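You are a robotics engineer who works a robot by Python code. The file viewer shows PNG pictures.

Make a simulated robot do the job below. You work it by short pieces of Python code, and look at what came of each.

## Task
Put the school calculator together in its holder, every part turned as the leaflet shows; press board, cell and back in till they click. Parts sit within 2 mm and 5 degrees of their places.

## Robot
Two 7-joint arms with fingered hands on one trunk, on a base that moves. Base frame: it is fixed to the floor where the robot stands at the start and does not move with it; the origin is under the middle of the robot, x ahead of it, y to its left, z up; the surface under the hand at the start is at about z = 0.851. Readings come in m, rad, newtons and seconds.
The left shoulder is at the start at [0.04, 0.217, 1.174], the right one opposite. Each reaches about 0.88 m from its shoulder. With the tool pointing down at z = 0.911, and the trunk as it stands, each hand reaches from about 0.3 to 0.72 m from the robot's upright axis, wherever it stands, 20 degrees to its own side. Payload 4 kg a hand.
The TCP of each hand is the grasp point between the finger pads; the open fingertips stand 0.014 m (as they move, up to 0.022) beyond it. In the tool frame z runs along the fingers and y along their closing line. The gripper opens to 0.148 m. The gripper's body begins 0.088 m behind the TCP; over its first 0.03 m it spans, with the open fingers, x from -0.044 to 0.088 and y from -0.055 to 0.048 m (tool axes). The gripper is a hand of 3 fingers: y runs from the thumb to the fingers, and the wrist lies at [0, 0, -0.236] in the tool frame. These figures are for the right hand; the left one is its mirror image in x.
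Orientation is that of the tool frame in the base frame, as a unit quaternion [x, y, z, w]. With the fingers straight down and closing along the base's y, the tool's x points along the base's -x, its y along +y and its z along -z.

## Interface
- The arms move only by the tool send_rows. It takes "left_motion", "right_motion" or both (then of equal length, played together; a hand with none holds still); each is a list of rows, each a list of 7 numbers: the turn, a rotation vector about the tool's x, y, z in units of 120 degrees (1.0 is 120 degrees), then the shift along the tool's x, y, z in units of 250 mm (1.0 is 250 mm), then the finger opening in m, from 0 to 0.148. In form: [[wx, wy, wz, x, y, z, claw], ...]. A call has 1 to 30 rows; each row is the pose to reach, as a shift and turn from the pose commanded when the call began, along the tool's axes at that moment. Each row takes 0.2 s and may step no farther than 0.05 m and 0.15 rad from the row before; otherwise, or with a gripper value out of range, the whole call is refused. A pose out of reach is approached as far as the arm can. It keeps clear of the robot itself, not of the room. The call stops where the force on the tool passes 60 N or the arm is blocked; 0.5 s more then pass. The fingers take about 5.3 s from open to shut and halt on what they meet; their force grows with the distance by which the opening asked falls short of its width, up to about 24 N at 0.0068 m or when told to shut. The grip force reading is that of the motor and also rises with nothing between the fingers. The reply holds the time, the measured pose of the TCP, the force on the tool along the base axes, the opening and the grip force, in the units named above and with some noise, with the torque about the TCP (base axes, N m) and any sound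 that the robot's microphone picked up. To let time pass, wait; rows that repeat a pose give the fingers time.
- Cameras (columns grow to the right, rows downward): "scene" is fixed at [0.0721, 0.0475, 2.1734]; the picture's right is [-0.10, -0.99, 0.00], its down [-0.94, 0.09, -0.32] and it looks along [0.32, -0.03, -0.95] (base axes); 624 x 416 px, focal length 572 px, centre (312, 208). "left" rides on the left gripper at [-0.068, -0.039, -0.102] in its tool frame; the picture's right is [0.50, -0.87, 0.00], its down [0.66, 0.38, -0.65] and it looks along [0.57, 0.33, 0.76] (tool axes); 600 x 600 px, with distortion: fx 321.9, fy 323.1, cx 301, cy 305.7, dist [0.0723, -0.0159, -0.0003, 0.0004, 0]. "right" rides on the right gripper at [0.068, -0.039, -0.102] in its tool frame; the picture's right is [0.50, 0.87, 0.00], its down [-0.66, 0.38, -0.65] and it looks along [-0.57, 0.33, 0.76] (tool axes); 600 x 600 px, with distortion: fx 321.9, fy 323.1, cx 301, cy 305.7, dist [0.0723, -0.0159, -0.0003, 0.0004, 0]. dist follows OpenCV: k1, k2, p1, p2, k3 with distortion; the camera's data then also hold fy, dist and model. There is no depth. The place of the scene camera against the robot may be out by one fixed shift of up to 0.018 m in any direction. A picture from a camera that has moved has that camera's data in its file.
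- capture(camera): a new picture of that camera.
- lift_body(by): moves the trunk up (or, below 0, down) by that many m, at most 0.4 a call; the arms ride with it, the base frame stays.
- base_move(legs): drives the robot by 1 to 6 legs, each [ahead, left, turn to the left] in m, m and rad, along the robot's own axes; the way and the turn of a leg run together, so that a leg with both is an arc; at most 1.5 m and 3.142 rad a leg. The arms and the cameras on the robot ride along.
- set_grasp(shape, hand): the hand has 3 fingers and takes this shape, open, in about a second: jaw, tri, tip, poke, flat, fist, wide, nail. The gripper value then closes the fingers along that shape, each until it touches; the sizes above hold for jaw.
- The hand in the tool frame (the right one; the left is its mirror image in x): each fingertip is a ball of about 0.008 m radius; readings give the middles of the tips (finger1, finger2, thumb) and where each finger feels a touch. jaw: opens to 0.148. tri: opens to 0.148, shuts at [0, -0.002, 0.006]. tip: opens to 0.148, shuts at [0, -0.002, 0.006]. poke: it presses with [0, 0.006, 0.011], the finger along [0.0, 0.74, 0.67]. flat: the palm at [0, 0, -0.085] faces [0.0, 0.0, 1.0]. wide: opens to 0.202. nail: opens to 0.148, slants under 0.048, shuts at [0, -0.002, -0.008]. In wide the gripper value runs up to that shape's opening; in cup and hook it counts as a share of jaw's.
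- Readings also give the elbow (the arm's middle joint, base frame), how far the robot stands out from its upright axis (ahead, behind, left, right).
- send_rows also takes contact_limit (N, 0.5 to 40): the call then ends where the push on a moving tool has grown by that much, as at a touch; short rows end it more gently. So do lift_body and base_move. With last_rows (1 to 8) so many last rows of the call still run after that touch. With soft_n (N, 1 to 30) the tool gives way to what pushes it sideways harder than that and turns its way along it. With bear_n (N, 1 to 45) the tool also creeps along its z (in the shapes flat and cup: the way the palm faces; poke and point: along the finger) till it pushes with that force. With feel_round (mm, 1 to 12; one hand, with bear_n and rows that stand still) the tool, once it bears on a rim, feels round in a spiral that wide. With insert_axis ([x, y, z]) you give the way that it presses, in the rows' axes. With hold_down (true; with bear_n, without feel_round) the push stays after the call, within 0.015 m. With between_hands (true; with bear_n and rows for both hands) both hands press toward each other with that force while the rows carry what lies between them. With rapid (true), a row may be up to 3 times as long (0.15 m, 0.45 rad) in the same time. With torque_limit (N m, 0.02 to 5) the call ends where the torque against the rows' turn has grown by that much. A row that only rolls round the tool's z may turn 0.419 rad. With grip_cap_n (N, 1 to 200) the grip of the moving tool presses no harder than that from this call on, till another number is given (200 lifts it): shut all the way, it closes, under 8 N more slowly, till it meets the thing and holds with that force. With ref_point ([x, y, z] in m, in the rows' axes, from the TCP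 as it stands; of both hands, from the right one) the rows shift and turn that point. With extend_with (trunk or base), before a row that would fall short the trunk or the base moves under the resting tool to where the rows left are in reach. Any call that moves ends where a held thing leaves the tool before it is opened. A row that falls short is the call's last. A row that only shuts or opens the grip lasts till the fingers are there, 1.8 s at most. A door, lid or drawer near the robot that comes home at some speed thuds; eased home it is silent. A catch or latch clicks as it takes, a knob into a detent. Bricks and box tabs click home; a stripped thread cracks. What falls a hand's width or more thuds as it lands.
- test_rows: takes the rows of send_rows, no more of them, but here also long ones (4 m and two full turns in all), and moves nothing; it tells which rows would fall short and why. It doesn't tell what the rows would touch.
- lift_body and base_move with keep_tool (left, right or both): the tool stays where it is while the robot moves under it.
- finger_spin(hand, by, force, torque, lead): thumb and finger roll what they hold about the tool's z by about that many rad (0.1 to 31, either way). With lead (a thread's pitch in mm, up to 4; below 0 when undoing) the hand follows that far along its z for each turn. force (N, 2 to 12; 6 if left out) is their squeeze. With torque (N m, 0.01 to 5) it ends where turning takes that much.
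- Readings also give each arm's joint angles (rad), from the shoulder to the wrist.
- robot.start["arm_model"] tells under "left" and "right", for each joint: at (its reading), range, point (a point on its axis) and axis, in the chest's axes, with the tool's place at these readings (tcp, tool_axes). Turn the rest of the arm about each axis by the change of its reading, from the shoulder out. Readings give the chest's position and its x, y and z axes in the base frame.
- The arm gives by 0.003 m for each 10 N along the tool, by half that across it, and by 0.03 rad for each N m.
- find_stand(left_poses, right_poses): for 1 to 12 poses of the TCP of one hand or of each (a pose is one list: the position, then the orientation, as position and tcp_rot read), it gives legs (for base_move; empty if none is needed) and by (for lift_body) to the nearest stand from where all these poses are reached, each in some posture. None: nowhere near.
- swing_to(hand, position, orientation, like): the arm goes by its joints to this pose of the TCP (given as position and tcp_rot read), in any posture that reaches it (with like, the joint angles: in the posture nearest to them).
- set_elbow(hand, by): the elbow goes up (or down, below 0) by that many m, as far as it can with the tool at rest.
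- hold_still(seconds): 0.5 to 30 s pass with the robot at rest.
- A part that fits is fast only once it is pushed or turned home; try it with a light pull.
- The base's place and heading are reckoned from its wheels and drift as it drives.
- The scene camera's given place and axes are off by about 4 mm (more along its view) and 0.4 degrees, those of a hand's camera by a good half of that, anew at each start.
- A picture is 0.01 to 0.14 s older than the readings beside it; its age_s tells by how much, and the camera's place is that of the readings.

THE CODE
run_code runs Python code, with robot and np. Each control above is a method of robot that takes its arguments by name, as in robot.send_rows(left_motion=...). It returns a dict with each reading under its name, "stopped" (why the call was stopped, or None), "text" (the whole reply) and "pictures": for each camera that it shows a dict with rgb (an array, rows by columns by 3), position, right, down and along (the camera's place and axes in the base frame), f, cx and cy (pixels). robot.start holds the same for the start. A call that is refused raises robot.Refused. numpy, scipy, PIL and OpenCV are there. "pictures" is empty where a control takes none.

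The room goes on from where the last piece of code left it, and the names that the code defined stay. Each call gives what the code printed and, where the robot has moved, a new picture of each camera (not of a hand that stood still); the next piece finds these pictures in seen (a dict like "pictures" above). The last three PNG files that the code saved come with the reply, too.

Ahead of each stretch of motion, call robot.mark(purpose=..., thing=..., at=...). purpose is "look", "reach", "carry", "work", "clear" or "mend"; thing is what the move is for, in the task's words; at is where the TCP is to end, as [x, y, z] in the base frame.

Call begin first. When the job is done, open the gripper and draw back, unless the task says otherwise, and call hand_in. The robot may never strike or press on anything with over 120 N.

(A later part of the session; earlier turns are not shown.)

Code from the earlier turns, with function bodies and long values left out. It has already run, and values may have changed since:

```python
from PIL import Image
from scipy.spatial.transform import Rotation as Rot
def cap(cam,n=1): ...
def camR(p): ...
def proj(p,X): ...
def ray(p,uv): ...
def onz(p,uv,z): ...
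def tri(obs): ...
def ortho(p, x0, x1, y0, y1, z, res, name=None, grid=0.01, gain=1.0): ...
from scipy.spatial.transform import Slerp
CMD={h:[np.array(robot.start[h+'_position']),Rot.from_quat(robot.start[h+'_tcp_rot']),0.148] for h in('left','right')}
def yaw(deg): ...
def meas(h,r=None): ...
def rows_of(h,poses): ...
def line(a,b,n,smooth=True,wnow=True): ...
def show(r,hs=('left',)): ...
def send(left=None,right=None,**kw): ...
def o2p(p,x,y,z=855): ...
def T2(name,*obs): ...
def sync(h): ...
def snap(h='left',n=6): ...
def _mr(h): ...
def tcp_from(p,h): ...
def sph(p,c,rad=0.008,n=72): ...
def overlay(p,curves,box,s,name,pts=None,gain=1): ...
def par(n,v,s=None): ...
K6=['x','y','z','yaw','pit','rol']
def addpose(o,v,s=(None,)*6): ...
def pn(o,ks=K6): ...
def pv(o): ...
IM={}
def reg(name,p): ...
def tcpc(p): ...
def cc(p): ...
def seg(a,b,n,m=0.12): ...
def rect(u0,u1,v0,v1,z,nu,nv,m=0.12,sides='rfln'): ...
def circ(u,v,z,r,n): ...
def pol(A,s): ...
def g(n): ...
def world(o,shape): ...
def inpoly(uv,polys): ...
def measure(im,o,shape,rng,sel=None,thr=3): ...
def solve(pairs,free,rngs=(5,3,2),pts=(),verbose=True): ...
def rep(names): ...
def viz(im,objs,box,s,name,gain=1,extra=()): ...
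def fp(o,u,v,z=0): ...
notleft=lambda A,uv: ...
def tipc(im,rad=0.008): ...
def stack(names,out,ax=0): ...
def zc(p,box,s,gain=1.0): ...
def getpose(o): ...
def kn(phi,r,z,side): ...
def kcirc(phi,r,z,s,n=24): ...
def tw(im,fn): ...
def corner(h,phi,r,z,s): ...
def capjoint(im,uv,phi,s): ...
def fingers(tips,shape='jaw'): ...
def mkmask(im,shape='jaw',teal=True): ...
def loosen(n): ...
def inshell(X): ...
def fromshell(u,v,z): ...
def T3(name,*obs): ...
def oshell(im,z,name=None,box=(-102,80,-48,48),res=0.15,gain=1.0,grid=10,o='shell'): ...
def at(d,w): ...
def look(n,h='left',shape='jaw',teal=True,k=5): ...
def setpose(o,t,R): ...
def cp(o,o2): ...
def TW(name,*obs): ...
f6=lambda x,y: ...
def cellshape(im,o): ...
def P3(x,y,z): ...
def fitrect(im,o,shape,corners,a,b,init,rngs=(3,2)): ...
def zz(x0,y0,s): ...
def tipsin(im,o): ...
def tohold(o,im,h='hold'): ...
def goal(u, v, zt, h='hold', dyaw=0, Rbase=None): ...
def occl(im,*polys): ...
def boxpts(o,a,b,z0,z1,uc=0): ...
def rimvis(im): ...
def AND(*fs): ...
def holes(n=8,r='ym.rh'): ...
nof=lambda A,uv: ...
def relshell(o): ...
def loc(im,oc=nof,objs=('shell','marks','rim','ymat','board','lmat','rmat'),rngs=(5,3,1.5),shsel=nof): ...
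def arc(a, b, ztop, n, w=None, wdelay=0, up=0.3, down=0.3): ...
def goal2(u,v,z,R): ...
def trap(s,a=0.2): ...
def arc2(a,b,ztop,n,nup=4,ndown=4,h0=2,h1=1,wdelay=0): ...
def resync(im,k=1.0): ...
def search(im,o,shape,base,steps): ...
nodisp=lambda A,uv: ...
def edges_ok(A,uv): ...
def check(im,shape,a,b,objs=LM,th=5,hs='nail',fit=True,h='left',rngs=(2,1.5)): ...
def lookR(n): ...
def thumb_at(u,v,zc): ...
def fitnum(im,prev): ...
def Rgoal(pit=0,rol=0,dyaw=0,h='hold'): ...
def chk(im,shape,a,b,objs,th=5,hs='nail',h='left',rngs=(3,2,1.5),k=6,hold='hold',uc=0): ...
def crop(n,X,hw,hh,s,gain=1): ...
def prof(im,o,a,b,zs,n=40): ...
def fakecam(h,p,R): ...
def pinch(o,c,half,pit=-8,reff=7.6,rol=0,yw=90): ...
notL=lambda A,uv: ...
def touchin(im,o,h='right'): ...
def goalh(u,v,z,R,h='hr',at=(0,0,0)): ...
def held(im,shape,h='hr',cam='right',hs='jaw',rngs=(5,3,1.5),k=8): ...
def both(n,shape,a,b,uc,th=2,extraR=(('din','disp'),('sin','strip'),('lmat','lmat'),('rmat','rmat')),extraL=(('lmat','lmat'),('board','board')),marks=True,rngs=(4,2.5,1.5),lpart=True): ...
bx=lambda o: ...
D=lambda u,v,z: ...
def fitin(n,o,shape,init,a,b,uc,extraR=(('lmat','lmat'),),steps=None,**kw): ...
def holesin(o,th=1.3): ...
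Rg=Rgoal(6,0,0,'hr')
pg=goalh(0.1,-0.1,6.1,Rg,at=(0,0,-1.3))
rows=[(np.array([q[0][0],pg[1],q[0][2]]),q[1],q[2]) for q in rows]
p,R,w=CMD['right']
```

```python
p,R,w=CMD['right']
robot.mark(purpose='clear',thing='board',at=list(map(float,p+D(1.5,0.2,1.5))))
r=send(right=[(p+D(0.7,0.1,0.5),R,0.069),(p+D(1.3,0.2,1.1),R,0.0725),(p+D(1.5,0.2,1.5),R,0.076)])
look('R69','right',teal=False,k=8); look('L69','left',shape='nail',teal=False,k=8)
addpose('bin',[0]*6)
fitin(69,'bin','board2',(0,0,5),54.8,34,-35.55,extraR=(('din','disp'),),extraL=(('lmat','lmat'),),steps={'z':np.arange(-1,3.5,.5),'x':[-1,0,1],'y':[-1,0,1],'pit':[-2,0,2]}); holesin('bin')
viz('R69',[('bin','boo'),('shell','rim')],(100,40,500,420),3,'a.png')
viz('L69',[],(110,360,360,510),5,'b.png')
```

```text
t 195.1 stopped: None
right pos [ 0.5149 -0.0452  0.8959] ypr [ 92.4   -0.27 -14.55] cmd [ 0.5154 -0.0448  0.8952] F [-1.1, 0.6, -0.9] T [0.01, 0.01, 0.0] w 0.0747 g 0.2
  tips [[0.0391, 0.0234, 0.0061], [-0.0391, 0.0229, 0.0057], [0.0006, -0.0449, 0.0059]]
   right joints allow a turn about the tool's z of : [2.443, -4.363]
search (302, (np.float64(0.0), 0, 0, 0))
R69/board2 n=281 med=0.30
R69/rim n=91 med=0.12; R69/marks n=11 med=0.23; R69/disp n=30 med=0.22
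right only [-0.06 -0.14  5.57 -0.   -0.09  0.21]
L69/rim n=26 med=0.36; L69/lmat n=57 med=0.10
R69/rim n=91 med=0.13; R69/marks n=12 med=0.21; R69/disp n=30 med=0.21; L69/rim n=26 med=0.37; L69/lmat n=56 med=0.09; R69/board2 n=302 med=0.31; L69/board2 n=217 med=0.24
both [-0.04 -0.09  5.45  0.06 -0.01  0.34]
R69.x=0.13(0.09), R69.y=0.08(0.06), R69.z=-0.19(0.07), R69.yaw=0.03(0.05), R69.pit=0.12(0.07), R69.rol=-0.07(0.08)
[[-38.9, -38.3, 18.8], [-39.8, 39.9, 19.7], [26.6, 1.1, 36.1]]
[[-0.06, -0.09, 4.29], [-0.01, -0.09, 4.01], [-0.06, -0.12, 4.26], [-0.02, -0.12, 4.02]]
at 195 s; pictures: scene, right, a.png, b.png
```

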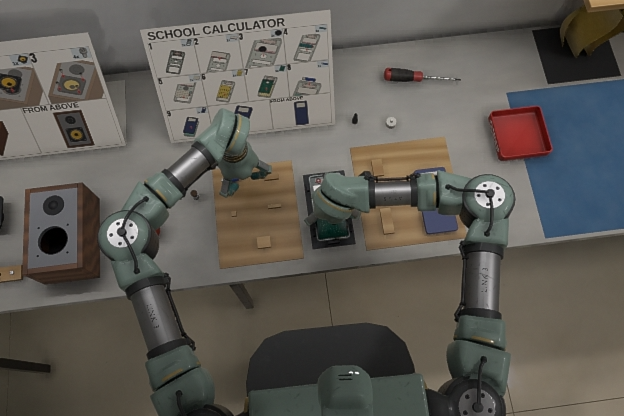

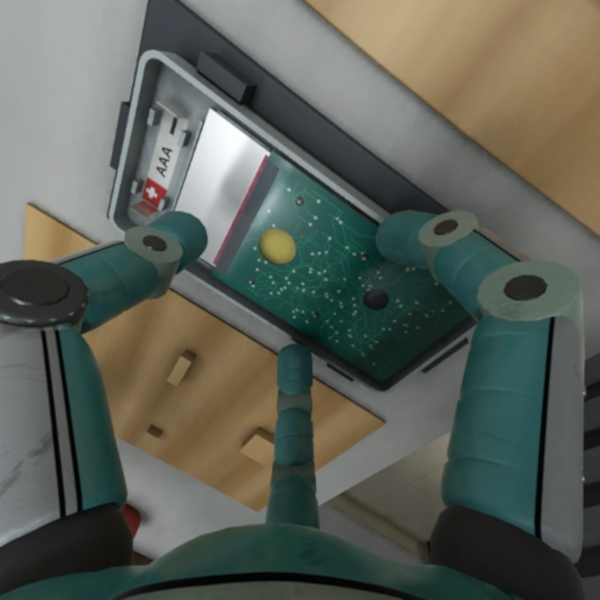

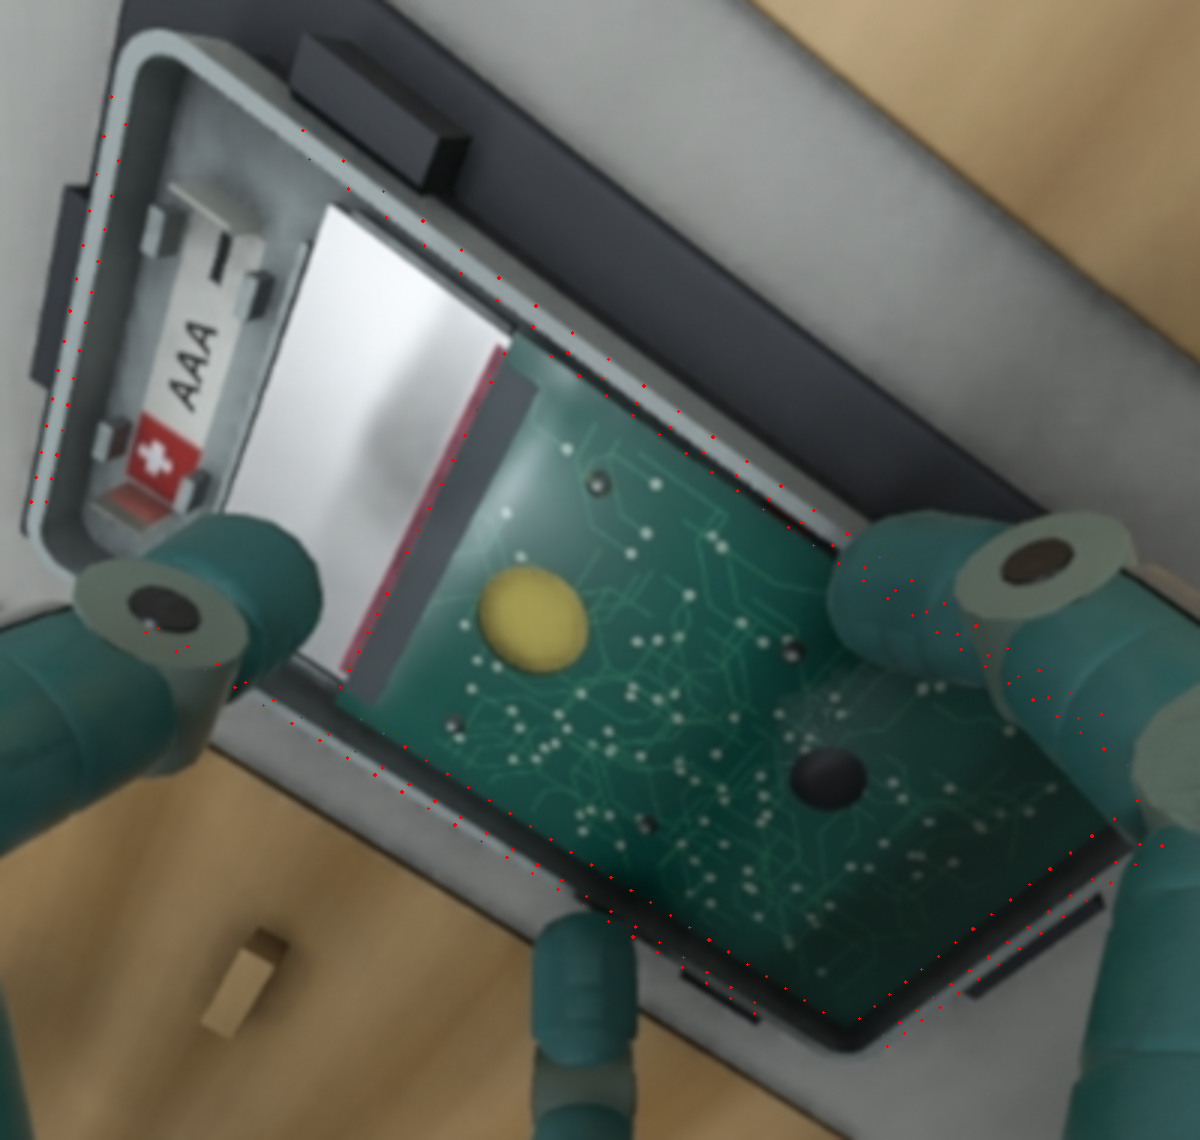

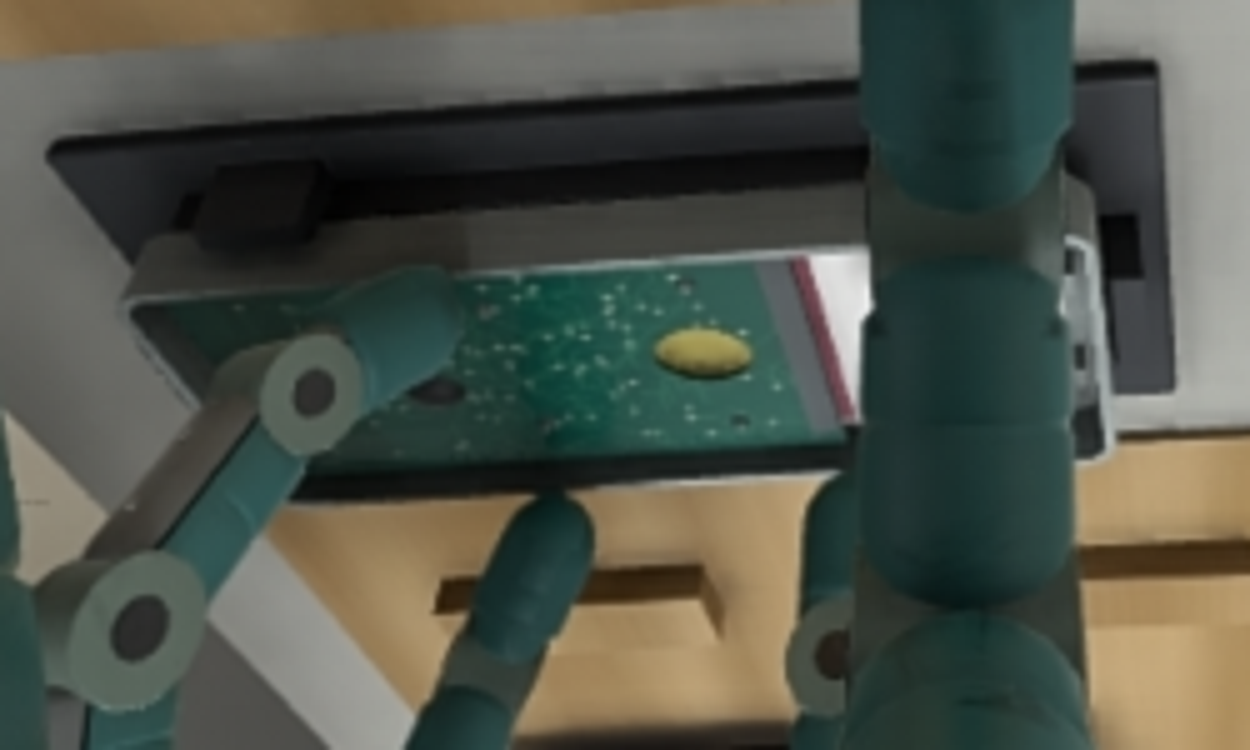

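```python
resync('R69',0.8)
a=CMD['right']; Rp_=getpose('shell')[1]*yaw(90); pg=fromshell(-30,0,5.45+15.2+1.5)
robot.mark(purpose='work',thing='board',at=list(map(float,fromshell(-30,0,19.3))))
sl=Slerp([0,1],Rot.concatenate([a[1],Rp_])); rows=[]
for i in range(1,14):
    h=trap(i/11,0.3); p=a[0]*(1-h)+pg*h; Ri=sl(min(h,1))
    ztip=19.3+2.5*trap(i/2)+(16.2-21.8)*trap((i-8)/5,0.3); wi=max(0.075-0.028*(i*0.2-0.1),0.002)
    p[2]=fromshell(0,0,ztip)[2]-Ri.apply([0,(wi/2+0.008)/2,0.006])[2]; rows.append((p,Ri,0.002))
print(np.round([q[0]*1000 for q in rows],1).tolist())
r=send(right=rows)
p,R,w=CMD['right']
r=send(right=[(p,R,w)]*8,bear_n=10)
print([l for l in r['text'].split('\n') if not l.startswith(('left','right_','chest','trunk','robot','stands'))])
look('R70','right',teal=False,k=8); look('L70','left',shape='nail',teal=False,k=8)
viz('R70',[('bin','boo'),('shell','rim')],(0,0,500,450),2.4,'a.png')
viz('L70',[],(110,360,360,510),5,'b.png')
```

```text
[[514.5, -44.7, 896.5], [513.8, -44.8, 897.1], [512.7, -44.9, 896.3], [511.2, -45.1, 895.5], [509.7, -45.2, 894.8], [508.1, -45.4, 894.1], [506.6, -45.6, 893.5], [505.1, -45.7, 893.1], [503.9, -45.9, 892.2], [503.3, -46.0, 890.6], [503.0, -46.0, 888.9], [503.0, -46.0, 887.5], [503.0, -46.0, 886.9]]
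t 198.3 stopped: None
right pos [ 0.5049 -0.0466  0.886 ] ypr [91.21 -0.24 -0.08] cmd [ 0.503  -0.046   0.8869] F [-0.3, -0.3, 0.2] T [-0.01, -0.01, 0.01] w 0.0001 g 1.8
  tips [[0.0083, 0.0038, 0.0073], [-0.0073, 0.0041, 0.0071], [-0.0003, -0.006, 0.0067]]
   right joints allow a turn about the tool's z of : [2.618, -3.84]
t 200.0 stopped: None
right pos [ 0.5047 -0.0452  0.8852] ypr [91.3  -0.56 -0.25] cmd [ 0.5047 -0.0452  0.8852] F [-0.6, 1.4, 10.2] T [0.06, 0.04, 0.0] w 0.0001 g 2.2
  tips [[0.0079, 0.0044, 0.006], [-0.006, 0.0046, 0.0068], [-0.0003, -0.006, 0.0067]]
   left_mean force : [0.0, -0.09, -0.05]
   right_mean force : [-0.88, 1.21, 8.42]
   right joints allow a turn about the tool's z of : [2.618, -3.84]
   heard : snap
['t: 200.0', "right joints allow a turn about the tool's z of: [2.618, -3.84]", 'heard: snap']
at 200 s; pictures: scene, right, a.png, b.png
```

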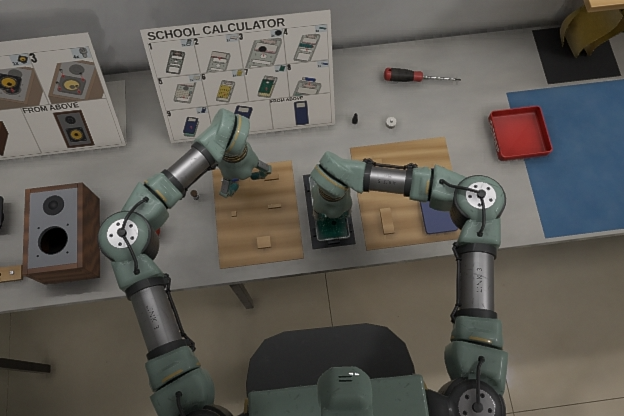

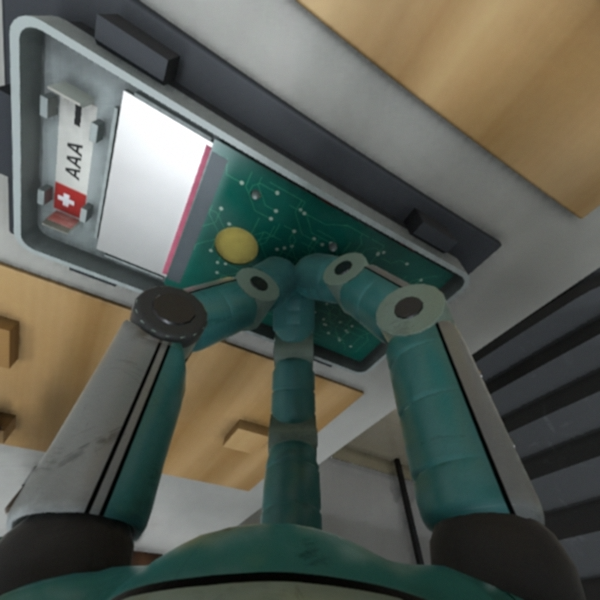

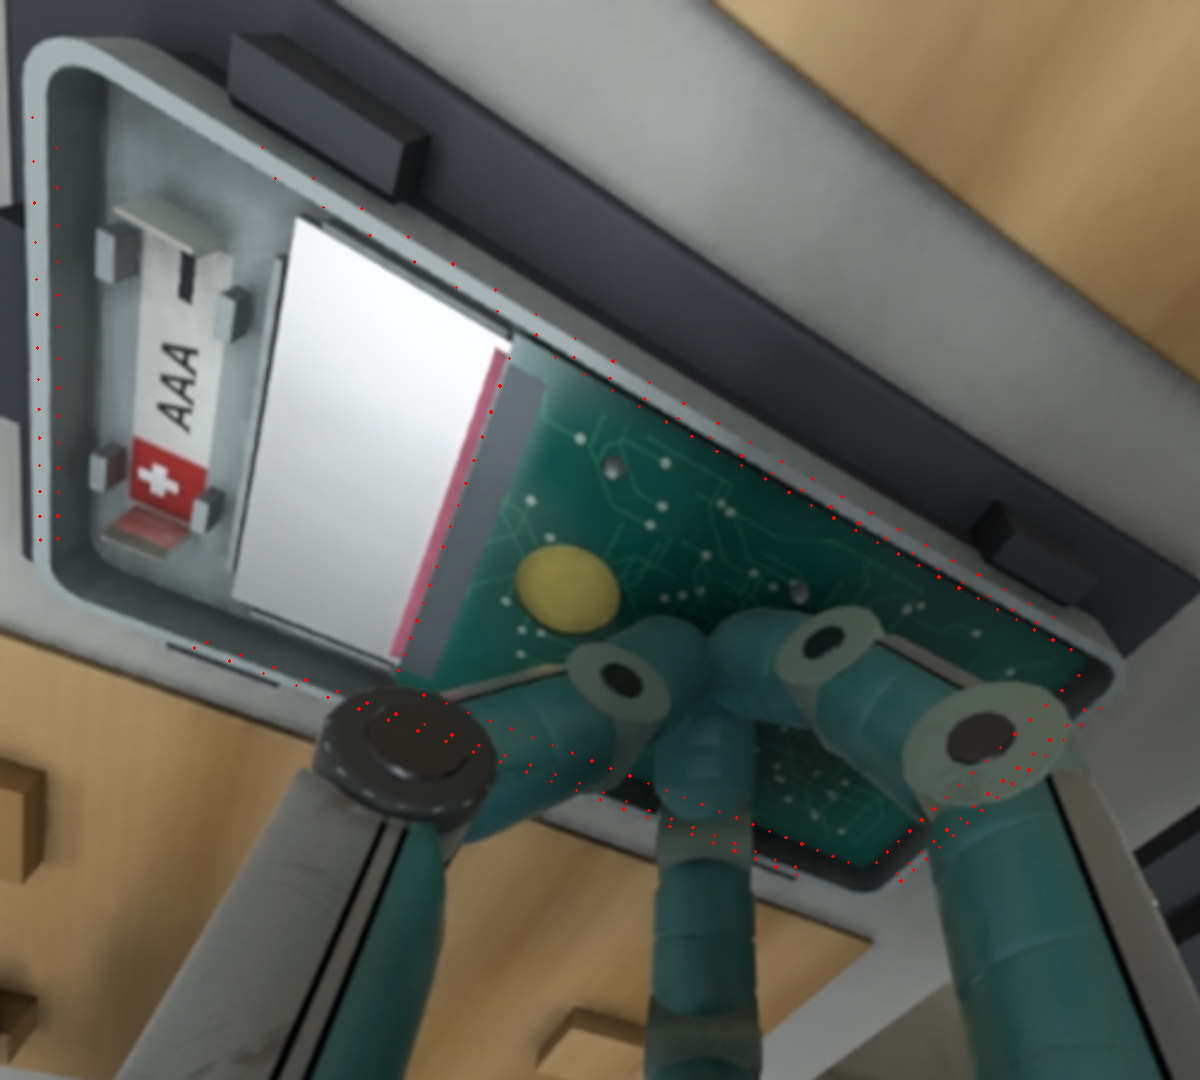

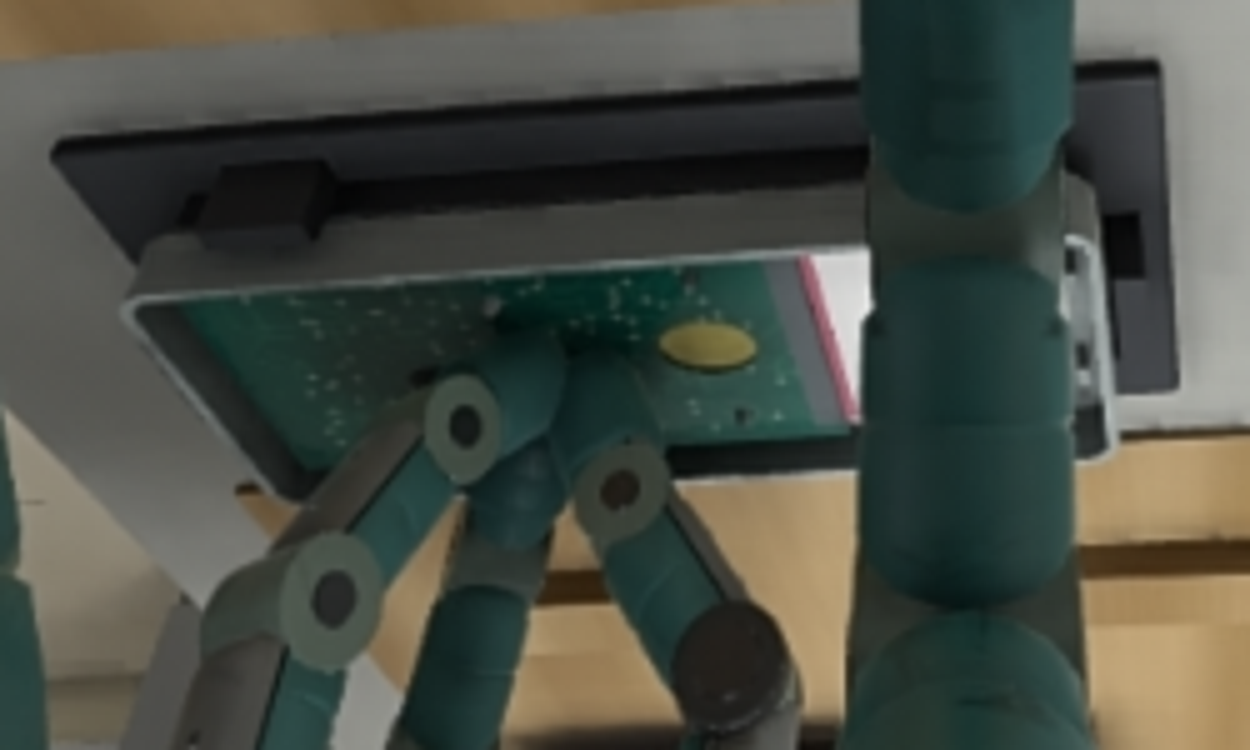

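```python
fitin(70,'bin','board2',(0,0,4.3),54.8,34,-35.55,extraR=(('din','disp'),),extraL=(('lmat','lmat'),)); holesin('bin')
ims=['L70','L59','L3','L7','L2','L1']
for n in IM:
    if n[0]=='L':
        uv=proj(cc(n),getpose('cell')[0])
        if 0<uv[0]<600 and 0<uv[1]<600: print(n,np.round(uv),end='; ')
print()
solve([(n,'cell',cellshape(n,'cell')) for n in ims],pn('cell',K6[:4])+['ce.r','ce.b'],rngs=(4,2)); rep(pn('cell',K6[:4])+['ce.r','ce.b'])
o=[]
for n in ['L70','L7','L3']:
    uv=proj(cc(n),getpose('cell')[0]).astype(int); viz(n,[('cell',cellshape(n,'cell'))],(uv[0]-45,uv[1]-70,uv[0]+45,uv[1]+70),5,'t.png'); o.append(Image.open('t.png').copy())
stack(o,'a.png',1)
stack([oshell('R70',z,None,(44,75,-35,35),0.06,1.3,5) for z in (6.5,)]+[oshell('L49',z,None,(44,75,-35,35),0.06,1.3,5) for z in (6.5,)]+[oshell('L12',z,None,(44,75,-35,35),0.06,1.3,5) for z in (6.5,)],'b.png')
```

```text
R70/board2 n=121 med=0.37
R70/rim n=71 med=0.16; R70/marks n=11 med=0.13; R70/disp n=40 med=0.16
right only [-0.1  -0.42  4.18 -0.33 -0.94  2.87]
L70/rim n=21 med=0.18; L70/lmat n=59 med=0.10
R70/rim n=71 med=0.14; R70/marks n=11 med=0.12; R70/disp n=41 med=0.16; L70/rim n=21 med=0.14; L70/lmat n=58 med=0.10; R70/board2 n=124 med=0.60; L70/board2 n=208 med=0.33
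both [ 0.01 -0.82  4.27 -0.33 -0.04  0.69]
R70.x=-0.33(0.07), R70.y=0.06(0.05), R70.z=-0.74(0.10), R70.yaw=0.01(0.04), R70.pit=0.16(0.07), R70.rol=-0.19(0.08)
[[-33.5, -7.2, 13.2], [-33.7, 6.7, 12.5], [-23.1, 1.0, 12.6]]
[[0.14, -0.81, 3.26], [-0.13, -0.8, 2.68], [0.12, -0.6, 3.18], [-0.11, -0.6, 2.7]]
L1 [415.  55.]; L2 [463. 106.]; L3 [531. 104.]; L4 [572. 116.]; L5 [576. 100.]; L6 [504.  98.]; L7 [561. 122.]; L8 [527. 178.]; L9 [536. 181.]; L10 [538. 183.]; L11 [471. 138.]; L16 [128. 199.]; L17 [120. 333.]; L18 [157. 274.]; L29 [407. 468.]; L30 [420. 490.]; L31 [418. 485.]; L32 [412. 463.]; L33 [400. 493.]; L34 [398. 489.]; L35 [395. 474.]; L42 [519. 426.]; L43 [533. 455.]; L44 [533. 456.]; L45 [534. 459.]; L46 [512. 423.]; L47 [510. 421.]; L51 [345. 145.]; L54 [345. 147.]; L55 [345. 147.]; L56 [345. 147.]; L57 [349. 147.]; L58 [345. 147.]; L59 [345. 147.]; L60 [349. 146.]; L62 [349. 146.]; L66 [345. 147.]; L67 [345. 147.]; L68 [345. 147.]; L69 [345. 147.]; L70 [346. 147.]; 
L70/cell:L70:cell n=50 med=0.17; L59/cell:L59:cell n=49 med=0.12; L3/cell:L3:cell n=50 med=0.34; L7/cell:L7:cell n=50 med=0.51; L2/cell:L2:cell n=50 med=0.27; L1/cell:L1:cell n=47 med=0.13
cell.x=616.28(0.02), cell.y=186.99(0.04), cell.z=867.86(0.06), cell.yaw=1.69(0.06), ce.r=5.25(0.01), ce.b=11.49(0.04)
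at 200 s; pictures: t.png, a.png, b.png
```

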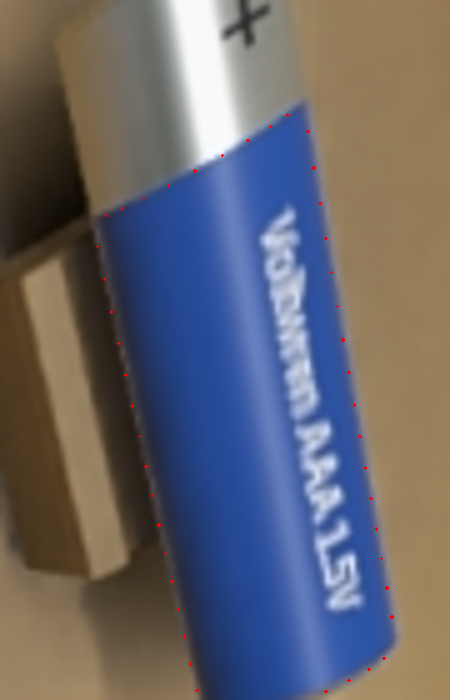

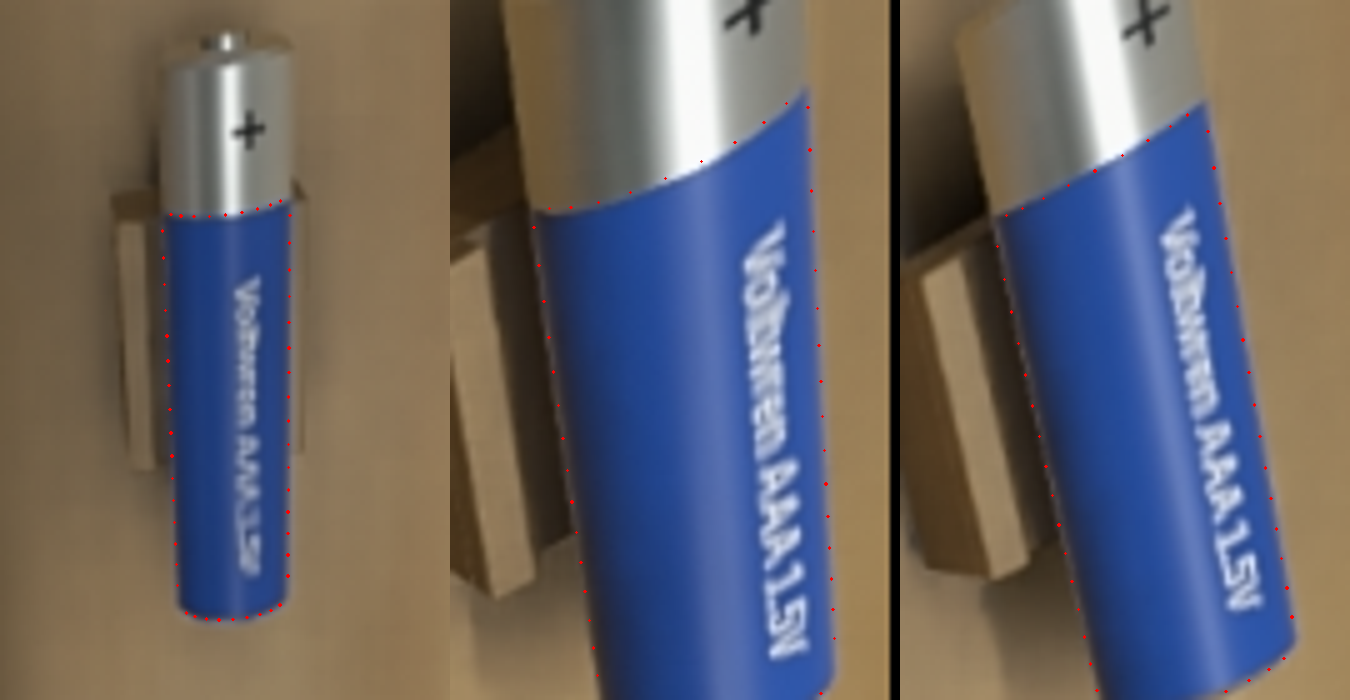

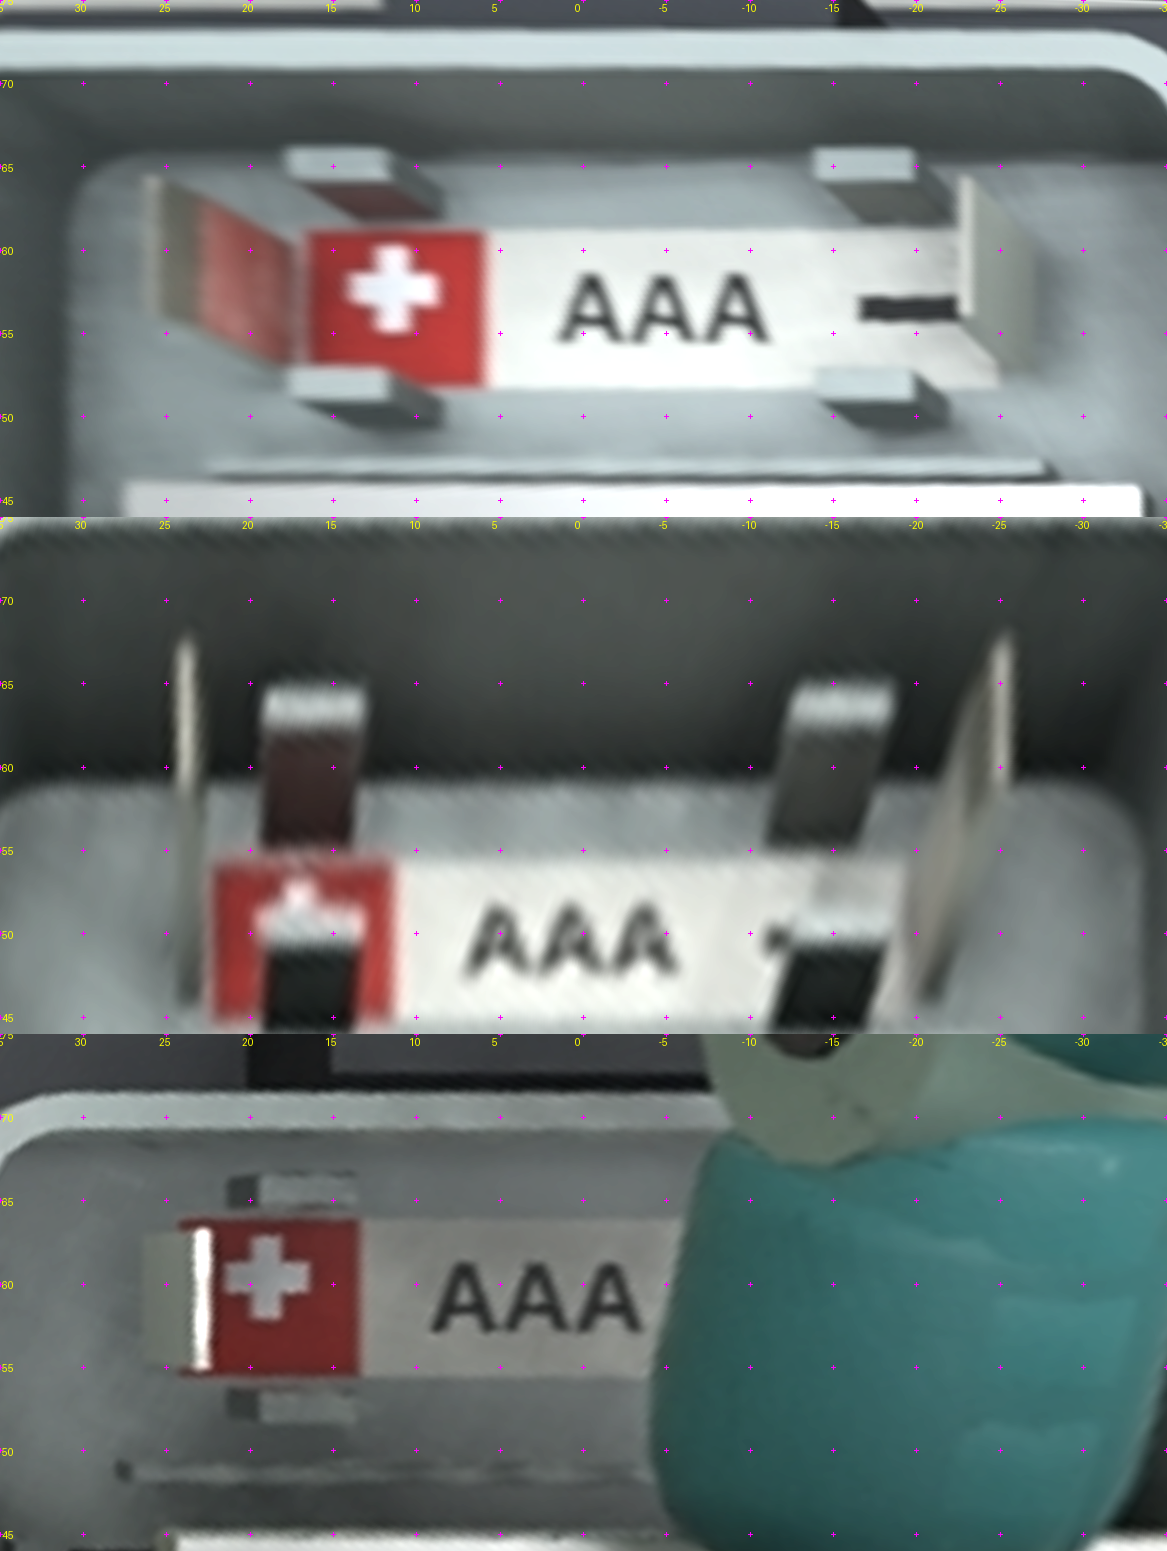

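```python
cbk=P3(514,-307,867)
for n in IM:
    p=cc(n); uv=proj(p,cbk); d=p['position']-cbk
    if 0<uv[0]<600 and 0<uv[1]<600: print(n,np.round(uv),'el %.0f'%np.degrees(np.arctan2(d[2],np.hypot(*d[:2]))),end='; ')
zc(cc('R50'),(100,0,430,200),4.2).save('a.png')
stack([zc(cc('R60'),(530,100,600,200),7,1.6),zc(cc('R51'),(470,90,600,200),6.4,1.6)],'b.png',1)
stack([crop('L40',cbk,100,28,7,1.5),crop('L9',cbk,100,28,7,1.5),crop('L36',cbk,100,45,7,1.5),crop('L59',cbk,70,20,10,1.5)],'c.png')
```

```text
L1 [448. 453.] el 23; R0 [  4. 129.] el 50; S0 [436. 199.] el 67; R6 [  5. 130.] el 50; L7 [498. 569.] el 11; R7 [  4. 129.] el 50; L8 [495. 585.] el 9; L9 [492. 592.] el 9; L10 [493. 594.] el 8; L11 [477. 549.] el 12; L12 [399. 492.] el 19; R12 [268. 112.] el 79; S1 [436. 199.] el 67; L13 [402. 510.] el 17; L14 [404. 515.] el 16; L15 [404. 515.] el 16; R21 [268. 108.] el 79; L23 [100. 499.] el 17; R23 [268. 111.] el 79; L36 [467. 496.] el 18; L37 [469. 500.] el 17; R37 [268. 111.] el 79; L38 [481. 508.] el 15; L39 [488. 510.] el 15; L40 [368. 498.] el 14; L41 [378. 496.] el 14; R41 [268. 111.] el 79; R48 [268. 111.] el 79; R49 [268. 111.] el 79; R50 [268. 110.] el 79; L51 [272. 526.] el 16; L54 [272. 526.] el 16; L55 [272. 526.] el 16; L56 [272. 526.] el 16; L57 [274. 525.] el 16; L58 [272. 526.] el 16; L59 [272. 526.] el 16; L60 [274. 525.] el 16; L62 [274. 525.] el 16; L66 [272. 526.] el 16; L67 [272. 526.] el 16; L68 [272. 526.] el 16; L69 [272. 526.] el 16; L70 [273. 526.] el 16; L40 (268, 469, 468, 525)
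L9 (392, 564, 592, 620)
L36 (367, 451, 567, 541)
L59 (202, 505, 342, 545)
at 200 s; pictures: a.png, b.png, c.png
```

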